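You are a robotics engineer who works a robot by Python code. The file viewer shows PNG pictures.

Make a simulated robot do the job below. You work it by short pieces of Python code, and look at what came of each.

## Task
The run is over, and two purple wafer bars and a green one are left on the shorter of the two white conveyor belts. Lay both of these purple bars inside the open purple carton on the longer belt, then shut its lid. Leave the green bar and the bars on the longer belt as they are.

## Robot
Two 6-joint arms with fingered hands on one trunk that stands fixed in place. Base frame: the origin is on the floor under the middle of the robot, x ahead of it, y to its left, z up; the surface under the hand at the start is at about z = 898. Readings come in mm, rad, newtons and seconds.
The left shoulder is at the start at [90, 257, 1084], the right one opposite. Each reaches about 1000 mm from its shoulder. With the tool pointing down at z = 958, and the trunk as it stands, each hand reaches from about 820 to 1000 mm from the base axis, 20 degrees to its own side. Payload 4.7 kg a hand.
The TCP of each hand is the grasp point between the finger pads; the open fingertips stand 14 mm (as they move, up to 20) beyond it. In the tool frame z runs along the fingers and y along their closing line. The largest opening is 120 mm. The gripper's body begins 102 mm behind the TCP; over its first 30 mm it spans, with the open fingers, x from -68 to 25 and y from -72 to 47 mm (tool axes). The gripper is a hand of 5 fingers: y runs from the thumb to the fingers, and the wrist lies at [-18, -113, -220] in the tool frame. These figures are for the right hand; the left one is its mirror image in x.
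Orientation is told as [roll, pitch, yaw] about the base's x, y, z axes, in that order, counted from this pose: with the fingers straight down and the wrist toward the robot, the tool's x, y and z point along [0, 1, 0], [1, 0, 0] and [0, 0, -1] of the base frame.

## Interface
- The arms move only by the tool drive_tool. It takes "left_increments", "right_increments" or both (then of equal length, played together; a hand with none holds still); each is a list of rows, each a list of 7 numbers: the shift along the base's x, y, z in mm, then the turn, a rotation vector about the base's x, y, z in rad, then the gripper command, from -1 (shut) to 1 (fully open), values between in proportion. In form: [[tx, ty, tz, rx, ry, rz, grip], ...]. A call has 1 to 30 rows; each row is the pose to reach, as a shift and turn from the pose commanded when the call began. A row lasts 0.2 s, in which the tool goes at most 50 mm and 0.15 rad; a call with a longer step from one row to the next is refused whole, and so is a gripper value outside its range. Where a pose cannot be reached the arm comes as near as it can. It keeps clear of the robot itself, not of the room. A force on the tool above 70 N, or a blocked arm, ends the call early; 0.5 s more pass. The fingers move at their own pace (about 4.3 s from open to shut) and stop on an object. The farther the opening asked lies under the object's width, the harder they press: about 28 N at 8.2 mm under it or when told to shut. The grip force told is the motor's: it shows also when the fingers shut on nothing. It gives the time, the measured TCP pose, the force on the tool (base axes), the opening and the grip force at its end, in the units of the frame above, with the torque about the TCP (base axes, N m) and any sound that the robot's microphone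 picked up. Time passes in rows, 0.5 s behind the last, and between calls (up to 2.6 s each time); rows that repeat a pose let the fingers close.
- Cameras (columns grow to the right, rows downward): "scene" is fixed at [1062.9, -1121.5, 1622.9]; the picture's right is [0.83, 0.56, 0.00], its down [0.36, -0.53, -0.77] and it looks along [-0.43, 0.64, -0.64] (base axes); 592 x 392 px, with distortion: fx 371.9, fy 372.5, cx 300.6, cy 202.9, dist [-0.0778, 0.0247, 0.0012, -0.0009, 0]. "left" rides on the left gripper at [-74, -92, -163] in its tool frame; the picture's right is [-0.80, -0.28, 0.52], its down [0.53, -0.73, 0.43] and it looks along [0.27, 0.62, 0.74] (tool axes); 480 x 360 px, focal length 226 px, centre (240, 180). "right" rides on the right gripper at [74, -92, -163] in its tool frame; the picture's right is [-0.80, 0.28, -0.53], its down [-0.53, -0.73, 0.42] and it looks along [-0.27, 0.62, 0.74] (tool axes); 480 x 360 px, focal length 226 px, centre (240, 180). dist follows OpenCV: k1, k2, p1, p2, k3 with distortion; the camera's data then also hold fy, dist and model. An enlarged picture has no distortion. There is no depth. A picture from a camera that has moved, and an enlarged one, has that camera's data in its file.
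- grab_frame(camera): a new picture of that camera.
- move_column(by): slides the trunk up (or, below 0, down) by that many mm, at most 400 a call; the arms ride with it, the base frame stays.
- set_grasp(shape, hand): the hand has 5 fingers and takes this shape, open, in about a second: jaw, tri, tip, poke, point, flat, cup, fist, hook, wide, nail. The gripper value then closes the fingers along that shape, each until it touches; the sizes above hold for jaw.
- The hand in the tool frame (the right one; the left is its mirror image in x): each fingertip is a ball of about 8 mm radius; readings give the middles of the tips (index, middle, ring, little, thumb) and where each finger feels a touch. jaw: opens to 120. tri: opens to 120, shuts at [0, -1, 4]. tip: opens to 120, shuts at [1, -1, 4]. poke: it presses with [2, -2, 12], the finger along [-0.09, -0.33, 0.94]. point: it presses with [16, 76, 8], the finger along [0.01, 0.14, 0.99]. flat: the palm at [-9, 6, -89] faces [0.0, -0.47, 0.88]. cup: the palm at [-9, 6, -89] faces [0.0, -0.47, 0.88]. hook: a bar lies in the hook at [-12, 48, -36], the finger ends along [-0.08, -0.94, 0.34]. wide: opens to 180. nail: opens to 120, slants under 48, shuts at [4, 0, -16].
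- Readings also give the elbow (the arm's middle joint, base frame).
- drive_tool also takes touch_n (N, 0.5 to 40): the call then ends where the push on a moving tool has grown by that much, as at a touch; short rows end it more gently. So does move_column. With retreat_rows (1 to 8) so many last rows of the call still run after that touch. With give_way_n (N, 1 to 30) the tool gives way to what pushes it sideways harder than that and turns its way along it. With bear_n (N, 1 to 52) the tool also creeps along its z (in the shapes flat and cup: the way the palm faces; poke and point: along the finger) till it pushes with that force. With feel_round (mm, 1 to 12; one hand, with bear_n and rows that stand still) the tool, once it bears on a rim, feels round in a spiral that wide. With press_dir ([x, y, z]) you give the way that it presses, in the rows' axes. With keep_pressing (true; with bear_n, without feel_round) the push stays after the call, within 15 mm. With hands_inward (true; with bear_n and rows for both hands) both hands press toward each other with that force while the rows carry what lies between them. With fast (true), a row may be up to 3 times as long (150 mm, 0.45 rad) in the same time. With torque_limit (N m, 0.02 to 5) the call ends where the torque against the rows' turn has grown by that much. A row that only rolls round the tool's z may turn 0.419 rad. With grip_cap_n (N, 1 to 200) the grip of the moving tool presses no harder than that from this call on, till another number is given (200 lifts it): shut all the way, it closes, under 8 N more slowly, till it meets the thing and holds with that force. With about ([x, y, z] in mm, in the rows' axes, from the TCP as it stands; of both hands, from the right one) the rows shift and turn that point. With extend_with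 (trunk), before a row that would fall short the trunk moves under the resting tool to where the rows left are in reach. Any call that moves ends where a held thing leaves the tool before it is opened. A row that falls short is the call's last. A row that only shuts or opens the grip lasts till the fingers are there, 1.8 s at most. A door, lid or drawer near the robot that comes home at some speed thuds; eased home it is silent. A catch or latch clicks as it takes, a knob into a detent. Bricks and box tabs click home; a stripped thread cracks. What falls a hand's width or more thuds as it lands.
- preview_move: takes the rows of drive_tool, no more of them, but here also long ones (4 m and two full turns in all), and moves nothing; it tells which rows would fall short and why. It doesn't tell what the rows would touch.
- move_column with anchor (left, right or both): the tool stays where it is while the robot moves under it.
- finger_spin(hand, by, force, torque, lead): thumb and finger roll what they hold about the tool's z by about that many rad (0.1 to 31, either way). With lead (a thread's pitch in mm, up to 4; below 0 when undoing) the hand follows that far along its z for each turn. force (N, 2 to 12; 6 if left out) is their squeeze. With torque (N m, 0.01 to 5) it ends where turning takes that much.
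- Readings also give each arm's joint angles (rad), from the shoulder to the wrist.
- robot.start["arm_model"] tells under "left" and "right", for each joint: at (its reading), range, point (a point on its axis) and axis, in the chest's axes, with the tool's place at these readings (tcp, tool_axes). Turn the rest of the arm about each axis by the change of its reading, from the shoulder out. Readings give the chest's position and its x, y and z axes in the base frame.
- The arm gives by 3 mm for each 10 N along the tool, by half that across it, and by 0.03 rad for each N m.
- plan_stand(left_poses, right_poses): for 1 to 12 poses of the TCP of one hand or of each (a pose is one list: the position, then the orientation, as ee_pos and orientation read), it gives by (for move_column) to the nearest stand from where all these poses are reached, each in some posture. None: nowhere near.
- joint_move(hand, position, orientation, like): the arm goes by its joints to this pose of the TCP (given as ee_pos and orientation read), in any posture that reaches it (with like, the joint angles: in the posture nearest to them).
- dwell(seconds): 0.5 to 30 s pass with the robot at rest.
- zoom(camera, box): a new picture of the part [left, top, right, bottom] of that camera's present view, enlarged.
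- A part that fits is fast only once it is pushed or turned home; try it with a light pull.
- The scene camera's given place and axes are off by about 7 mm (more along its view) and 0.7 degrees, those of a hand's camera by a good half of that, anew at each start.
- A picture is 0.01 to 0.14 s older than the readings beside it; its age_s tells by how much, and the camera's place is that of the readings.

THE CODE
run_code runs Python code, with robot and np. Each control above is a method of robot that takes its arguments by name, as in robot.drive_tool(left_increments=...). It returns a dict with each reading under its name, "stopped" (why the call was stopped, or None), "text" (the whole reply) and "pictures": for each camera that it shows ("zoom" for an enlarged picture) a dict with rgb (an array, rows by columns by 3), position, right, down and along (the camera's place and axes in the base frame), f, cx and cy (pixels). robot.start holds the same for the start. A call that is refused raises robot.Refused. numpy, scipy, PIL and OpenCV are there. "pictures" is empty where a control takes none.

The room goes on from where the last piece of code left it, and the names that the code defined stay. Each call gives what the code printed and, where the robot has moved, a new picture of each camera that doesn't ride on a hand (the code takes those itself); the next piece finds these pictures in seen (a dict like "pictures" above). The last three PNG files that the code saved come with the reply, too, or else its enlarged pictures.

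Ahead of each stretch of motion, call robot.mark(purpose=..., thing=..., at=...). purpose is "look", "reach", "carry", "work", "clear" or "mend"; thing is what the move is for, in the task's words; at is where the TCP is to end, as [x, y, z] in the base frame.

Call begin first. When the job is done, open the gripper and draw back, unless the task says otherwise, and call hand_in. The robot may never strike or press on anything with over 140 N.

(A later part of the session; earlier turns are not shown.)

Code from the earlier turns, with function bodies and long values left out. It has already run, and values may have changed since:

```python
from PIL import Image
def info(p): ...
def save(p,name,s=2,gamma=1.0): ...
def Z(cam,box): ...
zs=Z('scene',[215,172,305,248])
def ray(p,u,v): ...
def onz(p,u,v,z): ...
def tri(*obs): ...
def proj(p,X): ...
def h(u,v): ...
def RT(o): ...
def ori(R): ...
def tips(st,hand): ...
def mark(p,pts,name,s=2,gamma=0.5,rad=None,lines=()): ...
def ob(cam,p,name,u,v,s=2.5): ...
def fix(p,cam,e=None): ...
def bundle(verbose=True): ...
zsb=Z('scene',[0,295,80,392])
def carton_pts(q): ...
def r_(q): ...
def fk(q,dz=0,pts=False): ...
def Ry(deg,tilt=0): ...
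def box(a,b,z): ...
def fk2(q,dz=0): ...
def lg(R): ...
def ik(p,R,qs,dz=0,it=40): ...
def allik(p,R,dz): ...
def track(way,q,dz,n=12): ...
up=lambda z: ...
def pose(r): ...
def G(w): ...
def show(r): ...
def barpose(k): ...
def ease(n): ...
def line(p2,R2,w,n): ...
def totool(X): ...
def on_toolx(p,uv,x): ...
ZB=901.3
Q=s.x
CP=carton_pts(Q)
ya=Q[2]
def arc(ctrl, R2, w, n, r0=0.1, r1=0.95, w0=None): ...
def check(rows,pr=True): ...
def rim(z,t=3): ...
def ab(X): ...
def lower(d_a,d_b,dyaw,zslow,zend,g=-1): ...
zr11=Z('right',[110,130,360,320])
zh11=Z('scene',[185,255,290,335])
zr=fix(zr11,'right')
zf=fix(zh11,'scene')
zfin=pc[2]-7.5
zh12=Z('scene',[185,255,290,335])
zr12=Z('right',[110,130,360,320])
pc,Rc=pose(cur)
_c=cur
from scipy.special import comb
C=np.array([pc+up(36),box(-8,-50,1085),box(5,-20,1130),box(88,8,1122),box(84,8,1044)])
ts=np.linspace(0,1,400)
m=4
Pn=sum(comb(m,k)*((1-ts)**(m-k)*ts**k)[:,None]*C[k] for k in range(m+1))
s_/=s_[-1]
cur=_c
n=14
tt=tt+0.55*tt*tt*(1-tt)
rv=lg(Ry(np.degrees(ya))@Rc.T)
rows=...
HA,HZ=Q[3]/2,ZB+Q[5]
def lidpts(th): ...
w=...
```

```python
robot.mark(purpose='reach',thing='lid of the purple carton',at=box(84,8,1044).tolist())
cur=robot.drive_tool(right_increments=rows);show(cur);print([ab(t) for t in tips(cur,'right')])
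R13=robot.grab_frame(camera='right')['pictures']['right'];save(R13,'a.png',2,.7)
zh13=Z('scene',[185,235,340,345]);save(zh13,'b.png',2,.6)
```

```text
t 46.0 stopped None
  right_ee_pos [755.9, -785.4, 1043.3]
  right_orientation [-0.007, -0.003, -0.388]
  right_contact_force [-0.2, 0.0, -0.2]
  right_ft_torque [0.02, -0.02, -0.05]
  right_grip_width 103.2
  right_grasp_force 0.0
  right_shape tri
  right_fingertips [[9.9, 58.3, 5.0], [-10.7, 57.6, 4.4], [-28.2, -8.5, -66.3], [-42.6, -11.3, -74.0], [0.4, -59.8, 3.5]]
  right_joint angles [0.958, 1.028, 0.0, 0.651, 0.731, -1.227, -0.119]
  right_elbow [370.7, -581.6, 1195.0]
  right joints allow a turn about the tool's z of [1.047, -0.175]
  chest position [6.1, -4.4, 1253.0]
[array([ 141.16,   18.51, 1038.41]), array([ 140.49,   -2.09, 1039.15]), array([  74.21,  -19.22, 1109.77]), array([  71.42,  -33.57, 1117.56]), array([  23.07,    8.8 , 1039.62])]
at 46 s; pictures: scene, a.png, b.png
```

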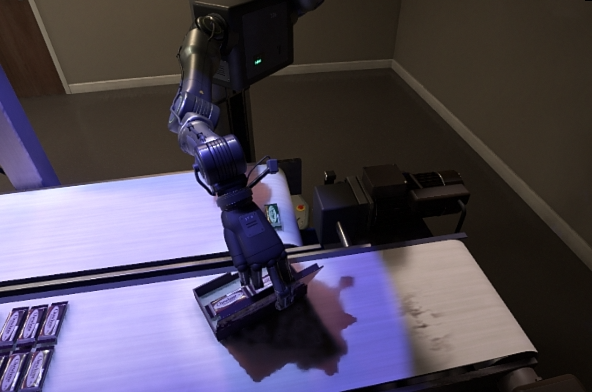

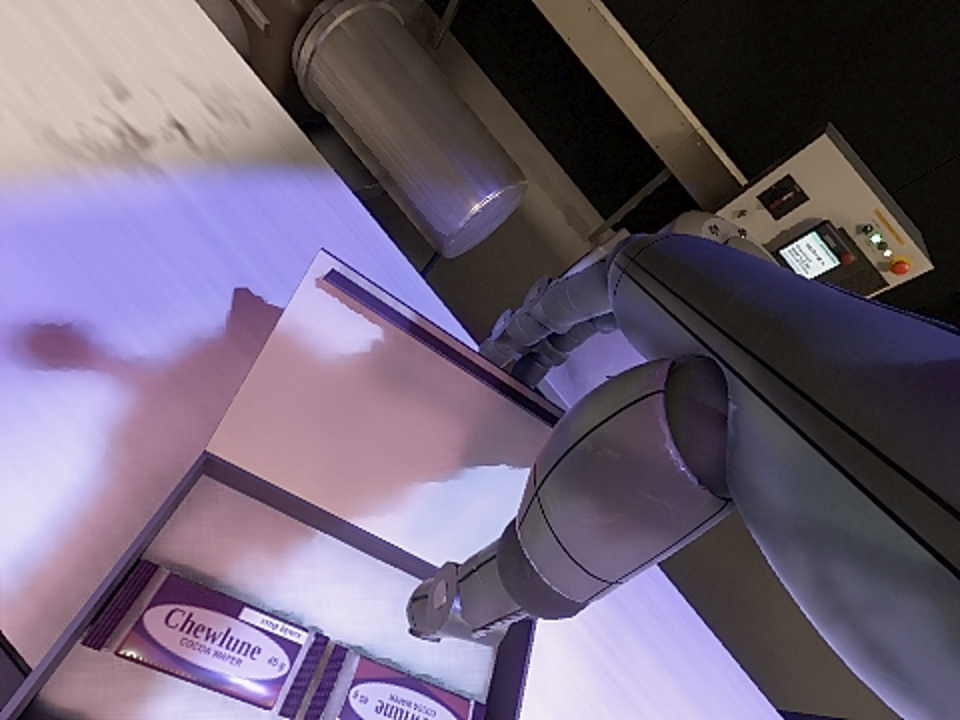

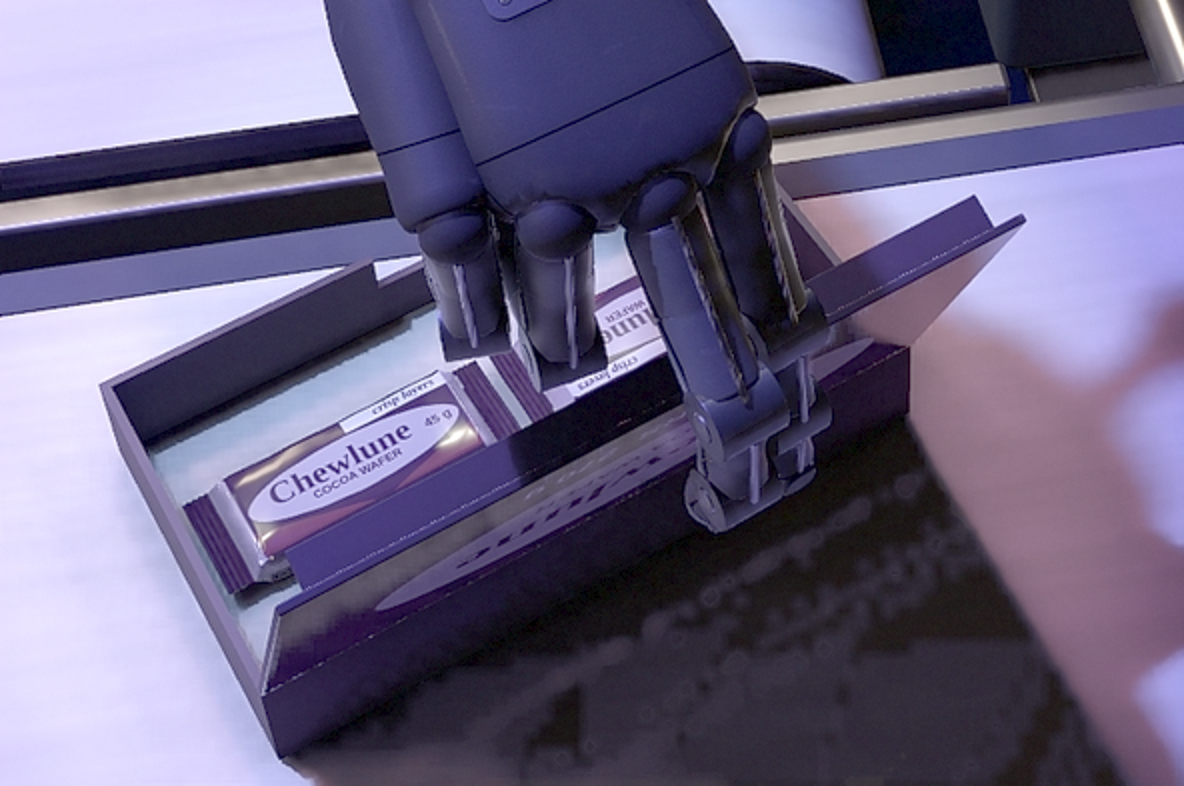

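```python
def tip_at(th,r=113,off=11):
    th=np.radians(th);return np.array([HA-r*np.cos(th)+off*np.sin(th),HZ+r*np.sin(th)+off*np.cos(th)])
def sweep(ths,bs,r=113):
    t=tips(cur,'right');t0=(t[0]+t[1])/2;out=[]
    for th,b_ in zip(ths,bs):
        a_,z_=tip_at(th,r);out.append([*(box(a_,b_,z_)-t0),0,0,0,G(100)])
    return out
ths=np.array([119,113,106,99,92,85,78,72]);rows=sweep(ths,np.linspace(8,4,8),r=115)
rows[0][2]=0;rows[1][2]=1.5
print(np.array(rows))
robot.mark(purpose='work',thing='lid of the purple carton',at=box(-108,0,953).tolist())
cur=robot.drive_tool(right_increments=rows);show(cur);print([ab(t) for t in tips(cur,'right')])
R13=robot.grab_frame(camera='right')['pictures']['right'];save(R13,'a.png',2,.7)
zh13=Z('scene',[175,215,340,345]);mark(fix(zh13,'scene'),[CP[k] for k in CP if len(k)==3],'b.png',gamma=.6)
```

```text
[[ -9.59   3.72   0.     0.     0.     0.     0.67]
 [-19.35   7.11   1.5    0.     0.     0.     0.67]
 [-31.39  11.44   5.62   0.     0.     0.     0.67]
 [-44.02  16.01   9.97   0.     0.     0.     0.67]
 [-57.05  20.74  12.66   0.     0.     0.     0.67]
 [-70.28  25.56  13.63   0.     0.     0.     0.67]
 [-83.53  30.39  12.88   0.     0.     0.     0.67]
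 [-94.77  34.39  10.88   0.     0.     0.     0.67]]
t 48.9 stopped None
  right_ee_pos [660.4, -750.2, 1055.3]
  right_orientation [-0.007, -0.003, -0.388]
  right_contact_force [-0.4, 0.3, -0.4]
  right_ft_torque [0.01, 0.03, 0.01]
  right_grip_width 103.2
  right_grasp_force 0.0
  right_shape tri
  right_fingertips [[9.9, 58.3, 5.0], [-9.4, 59.5, 4.7], [-28.2, -8.5, -66.3], [-42.6, -11.3, -74.0], [0.4, -59.8, 3.5]]
  right_joint angles [0.553, 1.218, 0.0, 1.272, 0.96, -1.353, 0.239]
  right_elbow [246.2, -651.1, 1163.7]
  right joints allow a turn about the tool's z of [1.571, -1.047]
  chest position [5.2, -4.1, 1252.1]
[array([  39.45,   14.77, 1050.41]), array([  40.68,   -4.53, 1050.84]), array([ -27.5 ,  -22.95, 1121.77]), array([ -30.3 ,  -37.31, 1129.56]), array([ -78.64,    5.06, 1051.62])]
at 49 s; pictures: scene, a.png, b.png
```

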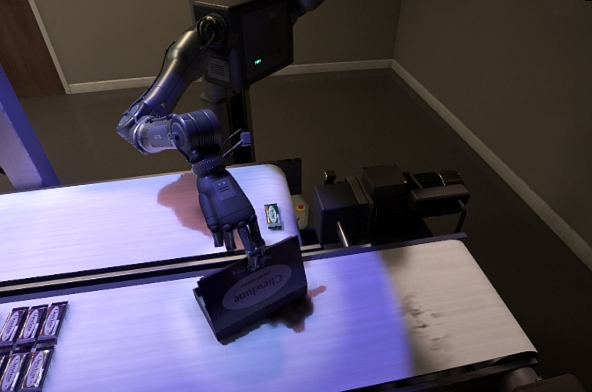

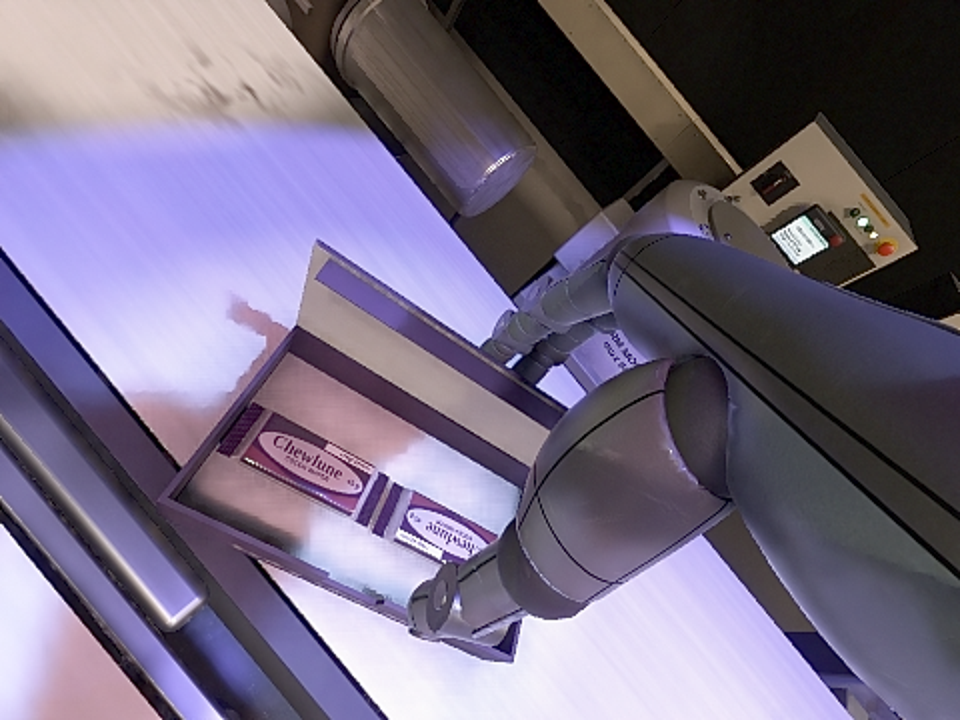

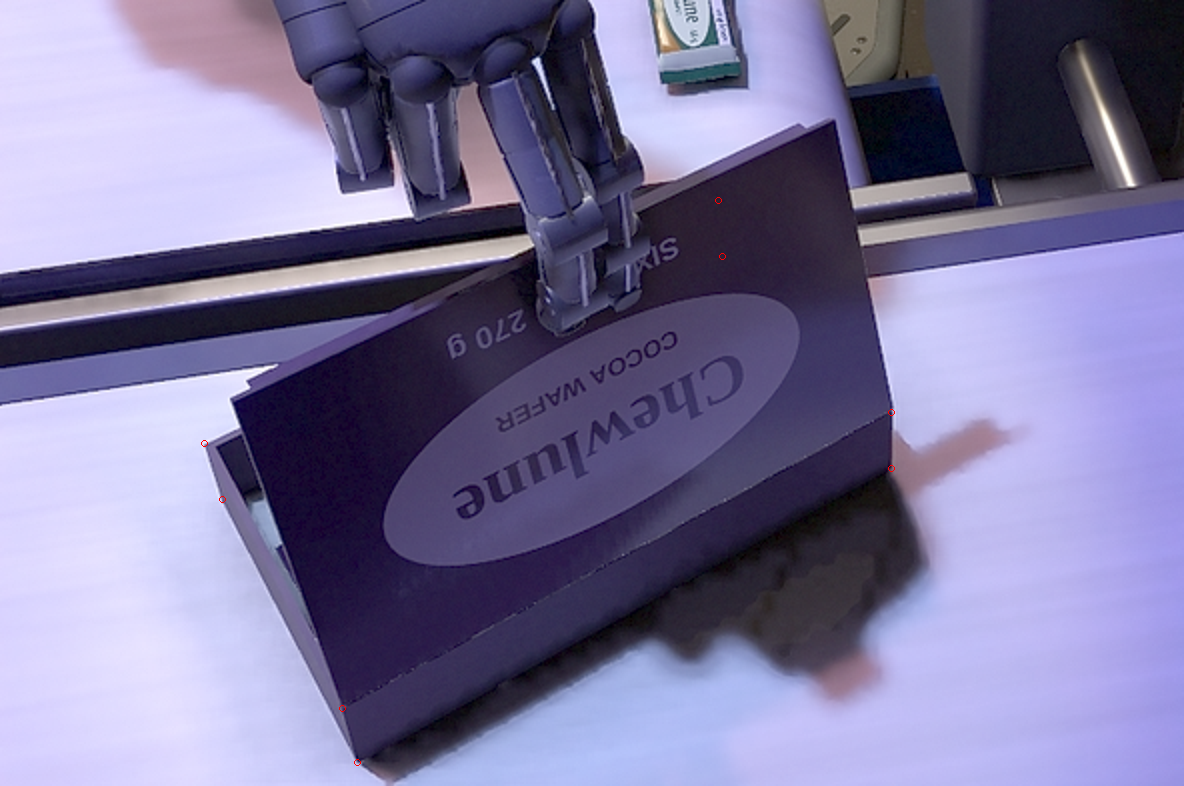

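```python
ths=np.array([67,59,50,41,32,24,17,12,9]);rows=sweep(ths,np.linspace(4.5,3,9),r=115)
cur=robot.drive_tool(right_increments=rows);show(cur);print([ab(t) for t in tips(cur,'right')])
zr14=Z('right',[110,70,330,235]);save(zr14,'a.png',2,.6)
zh13=Z('scene',[175,215,340,345]);mark(fix(zh13,'scene'),[CP[k] for k in CP if len(k)==3],'b.png',gamma=.6)
```

```text
t 51.1 stopped None
  right_ee_pos [579.8, -717.8, 971.1]
  right_orientation [-0.007, -0.003, -0.388]
  right_contact_force [-0.2, -0.7, -0.6]
  right_ft_torque [0.0, -0.02, -0.01]
  right_grip_width 103.2
  right_grasp_force 0.1
  right_shape tri
  right_fingertips [[9.9, 58.3, 5.0], [-9.4, 59.5, 4.7], [-28.2, -8.5, -66.3], [-42.6, -11.3, -74.0], [0.4, -59.8, 3.5]]
  right_joint angles [0.147, 1.323, 0.0, 1.599, 1.023, -1.136, 0.504]
  right_elbow [137.0, -676.8, 1155.2]
  right joints allow a turn about the tool's z of [1.222, -1.745]
  chest position [6.0, -4.6, 1253.2]
  heard click
[array([-47.42,  14.11, 966.21]), array([-46.19,  -5.19, 966.64]), array([-114.36,  -23.62, 1037.57]), array([-117.16,  -37.97, 1045.36]), array([-165.51,    4.4 ,  967.42])]
at 51 s; pictures: scene, a.png, b.png
```

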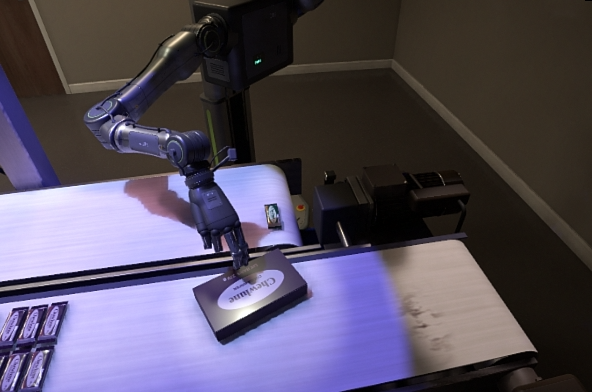

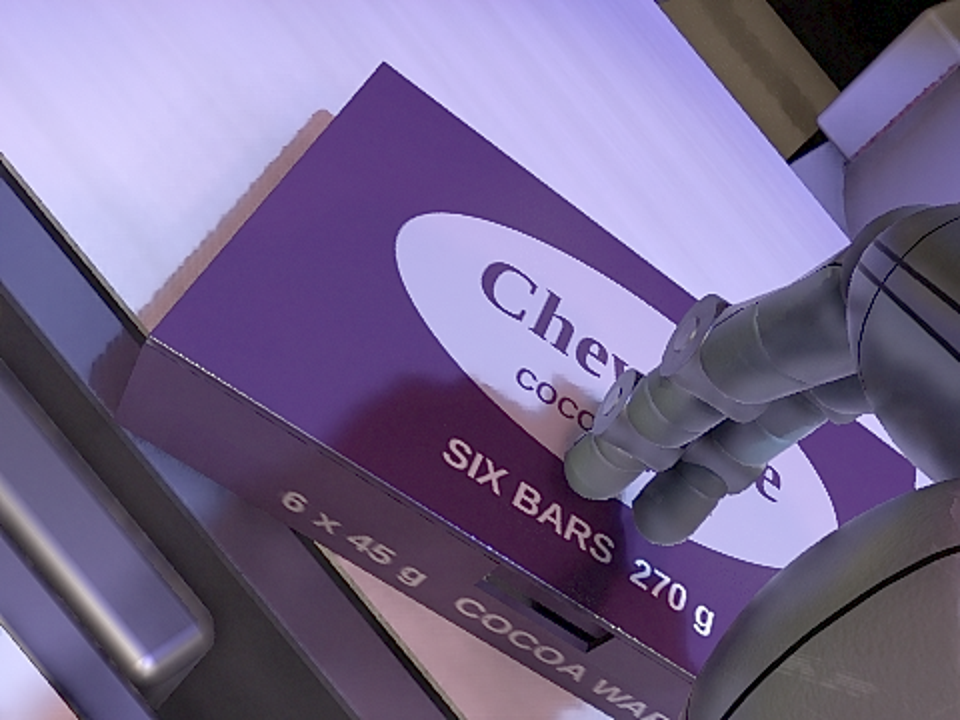

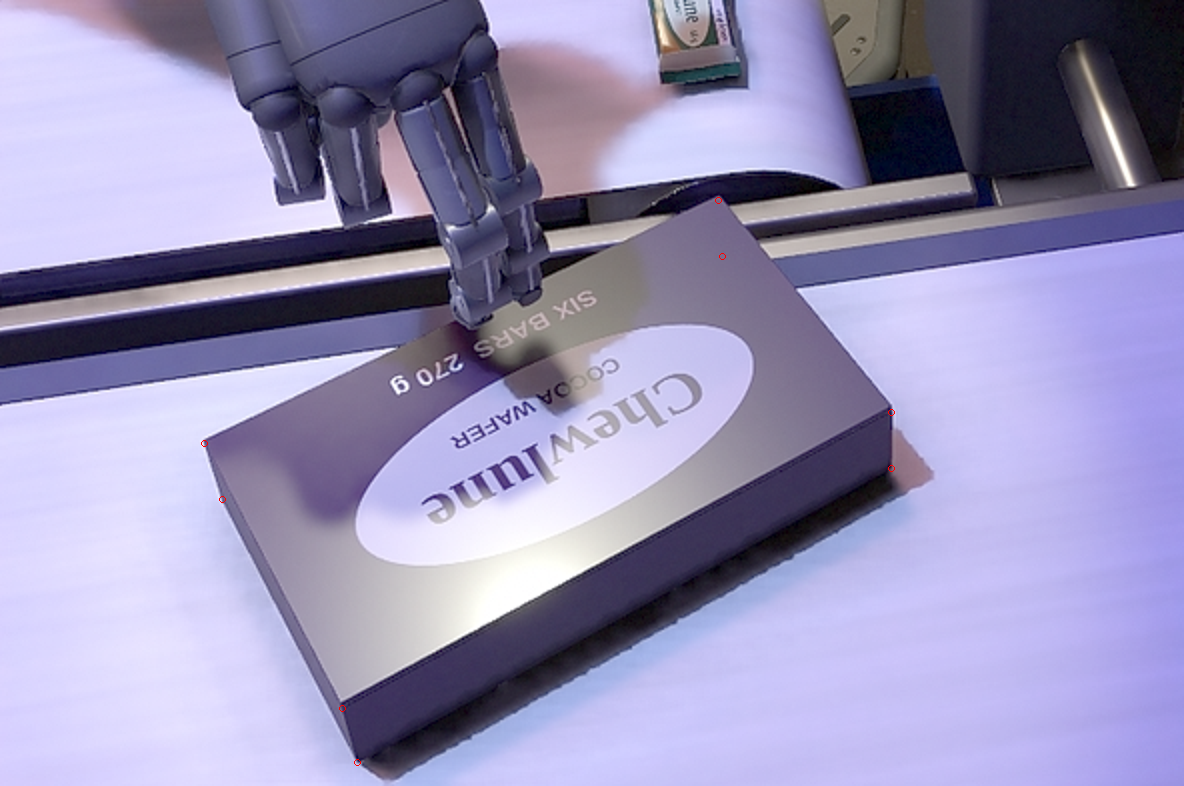

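```python
za=Z('right',[130,130,210,190]);save(za,'a.png',2,.5)
zb_=Z('right',[200,175,280,235]);save(zb_,'b.png',2,.5)
zc_=Z('scene',[185,280,245,345]);save(zc_,'c.png',2,.5)
```

```text
at 51 s; pictures: a.png, b.png, c.png
```

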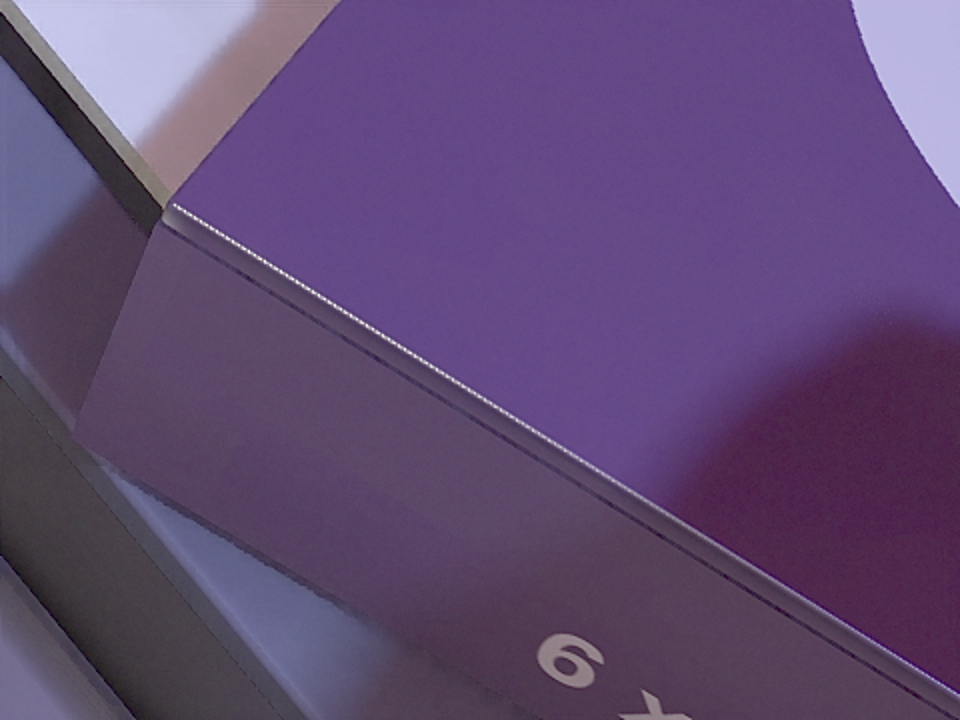

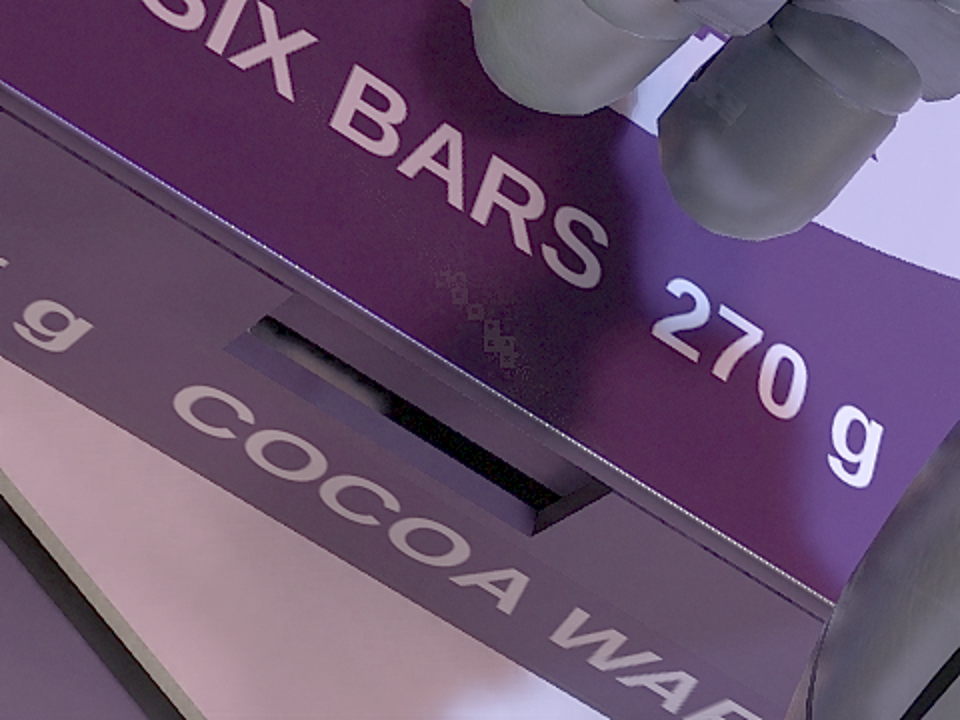

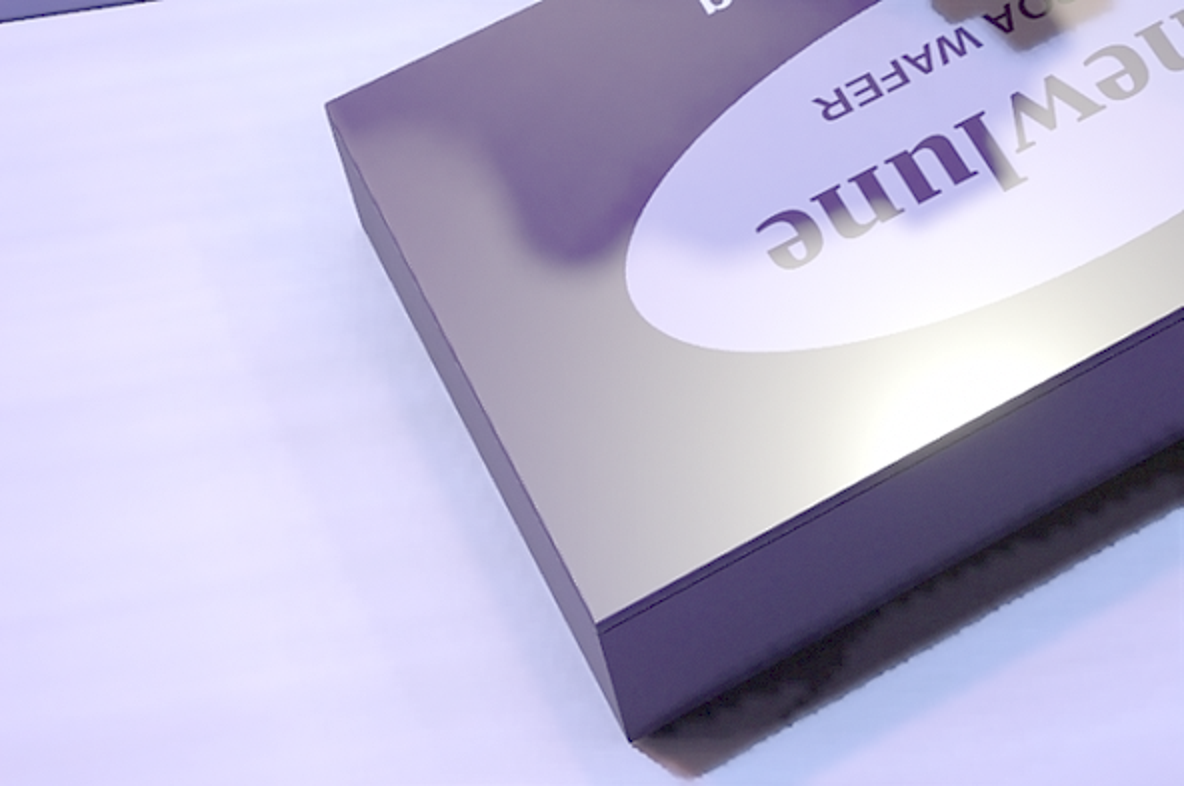

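```python
pc,Rc=pose(cur);T=pc+np.array([-15,45,135.])
rows=arc([pc+up(70),T],Rc,120,7);check(rows)
robot.mark(purpose='clear',thing='purple carton',at=T.tolist())
cur=robot.drive_tool(right_increments=rows);show(cur)
zsN=Z('scene',[215,172,305,248]);zsbN=Z('scene',[0,295,80,392])
Image.fromarray(np.vstack([np.hstack([zs['rgb'],zsN['rgb']]),np.hstack([zsb['rgb'],zsbN['rgb']])])).save('a.png')
zcN=Z('scene',[185,243,330,345]);mark(fix(zcN,'scene'),[CP[k] for k in CP if len(k)==3],'b.png',gamma=.6)
save(robot.grab_frame(camera='right')['pictures']['right'],'c.png',2,.7)
```

```text
steps 26.890638904456942 0.0
[ 579.67 -717.4   984.25] a,b [-105.99    4.45] [ 0.17  1.33  1.59  1.04 -1.16  0.49] 0.0 100.1 g1.00
[ 578.91 -715.13 1004.9 ] a,b [-107.55    6.26] [ 0.18  1.37  1.6   1.07 -1.17  0.5 ] 0.0 94.4 g1.00
[ 577.1 -709.7 1029.6] a,b [-111.29   10.6 ] [ 0.19  1.41  1.63  1.1  -1.19  0.53] 0.0 87.0 g1.00
[ 574.19 -700.96 1054.87] a,b [-117.31   17.58] [ 0.2   1.46  1.66  1.14 -1.21  0.56] 0.0 78.9 g1.00
[ 570.62 -690.25 1077.58] a,b [-124.68   26.13] [ 0.21  1.5   1.69  1.17 -1.23  0.6 ] 0.0 71.0 g1.00
[ 567.18 -679.94 1095.31] a,b [-131.78   34.36] [ 0.21  1.54  1.73  1.2  -1.25  0.63] 0.0 64.6 g1.00
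[ 564.8 -672.8 1106.1] a,b [-136.69   40.06] [ 0.22  1.56  1.75  1.21 -1.25  0.65] 0.0 60.6 g1.00
every row is in reach
right fingertips at the last pose, as now bent (base frame): [[622.0, -688.0, 1100.0], [616.0, -706.0, 1100.0], [545.0, -698.0, 1171.0], [539.0, -710.0, 1179.0], [510.0, -652.0, 1101.0]]
t 53.1 stopped None
  right_ee_pos [566.0, -675.1, 1105.4]
  right_orientation [-0.007, -0.003, -0.388]
  right_contact_force [-0.2, 1.5, 0.1]
  right_ft_torque [0.0, 0.0, -0.01]
  right_grip_width 113.8
  right_grasp_force 0.1
  right_shape tri
  right_fingertips [[10.6, 67.2, 3.8], [-10.4, 69.3, 4.2], [-28.2, -8.5, -66.3], [-42.6, -11.3, -74.0], [-0.4, -68.7, 2.6]]
  right_joint angles [0.202, 1.585, 0.0, 1.756, 1.225, -1.234, 0.668]
  right_elbow [132.9, -693.6, 1267.1]
  right joints allow a turn about the tool's z of [0.698, -1.571]
  chest position [6.0, -4.5, 1253.1]
at 56 s; pictures: scene, a.png, b.png, c.png
```

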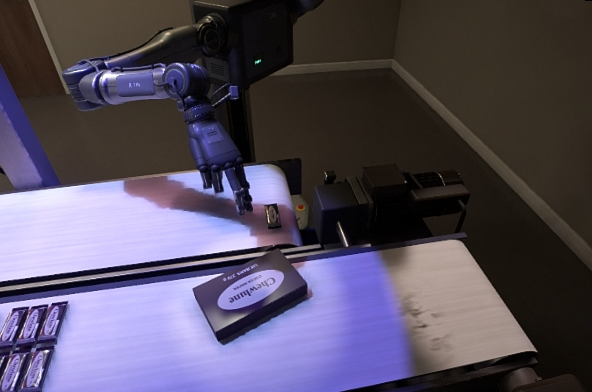

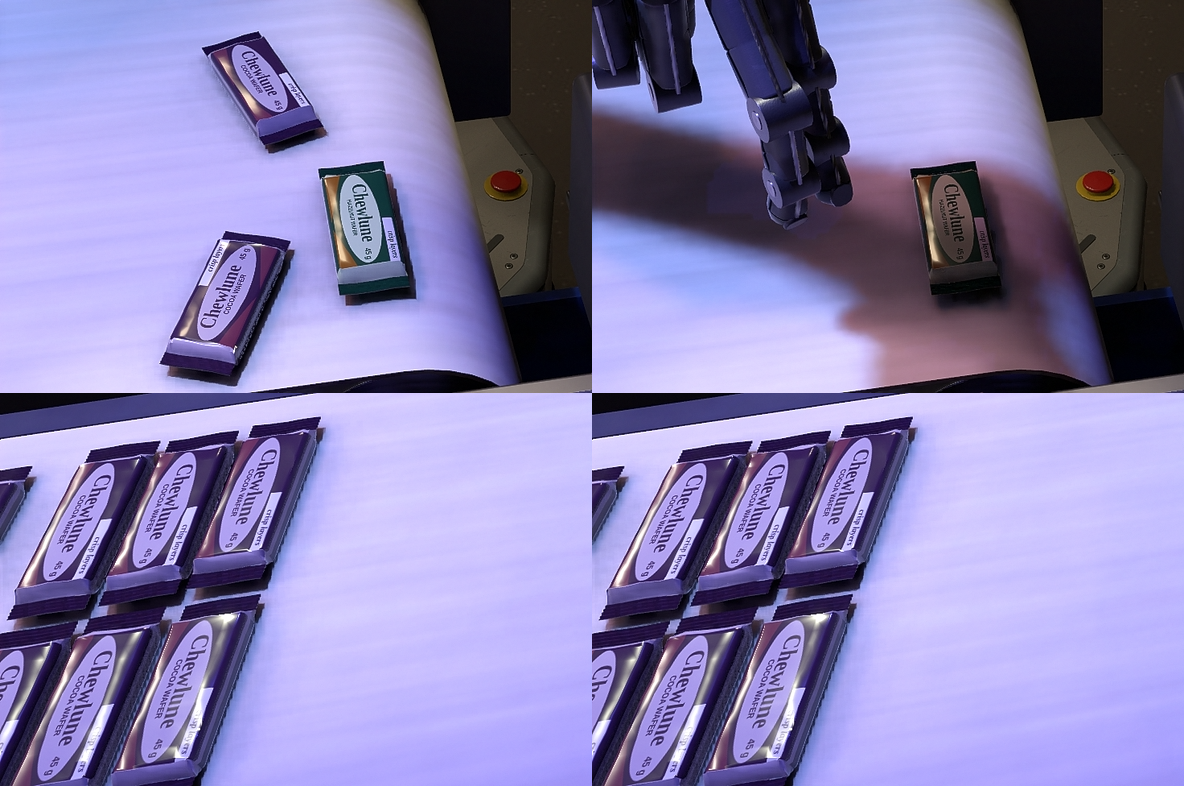

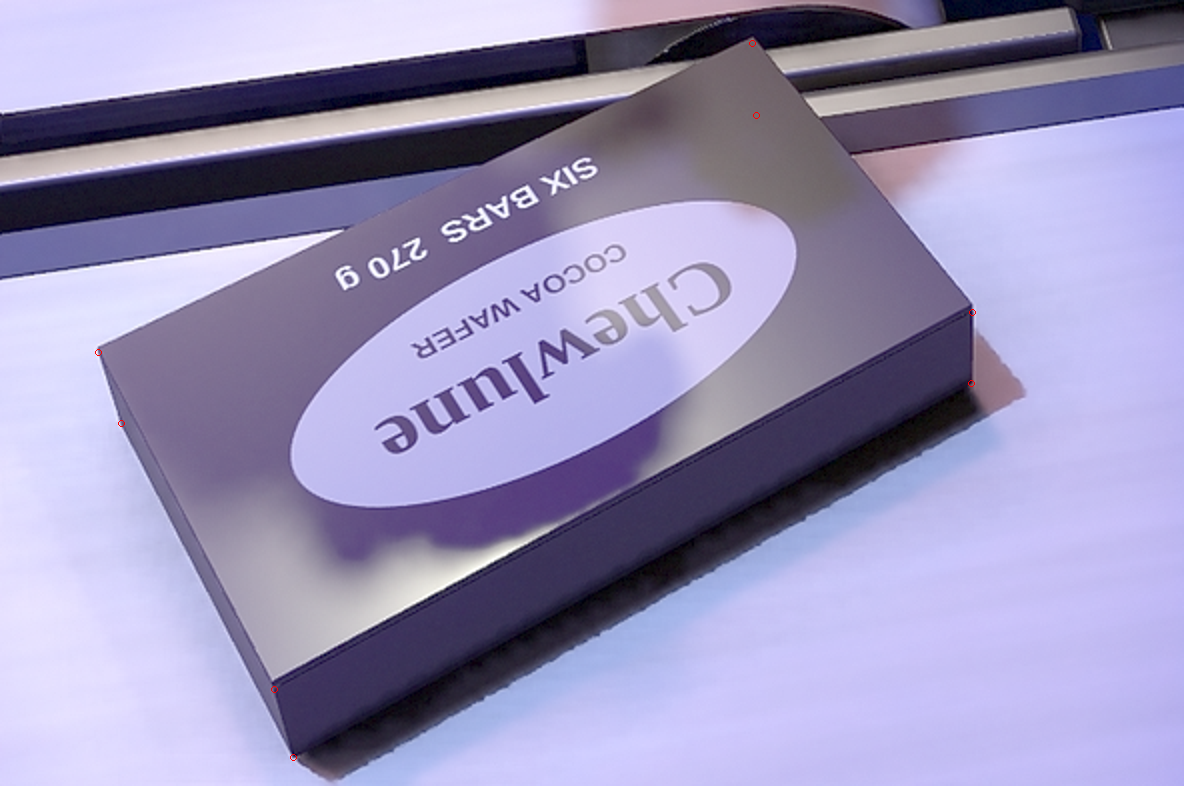

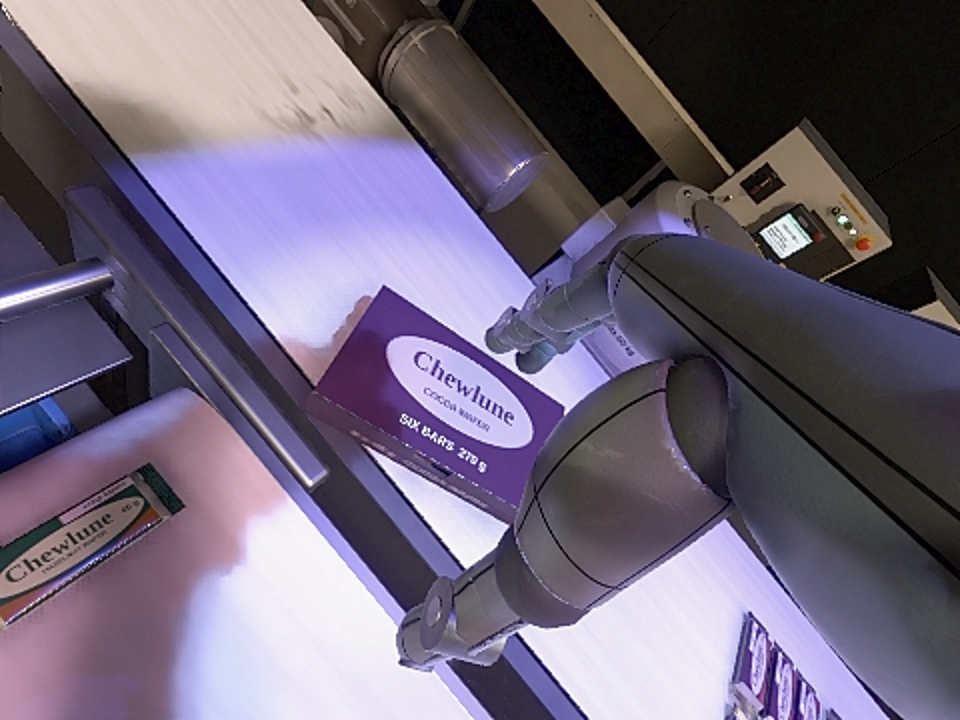

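Request:
hand_in()

```text
Handed in.
```

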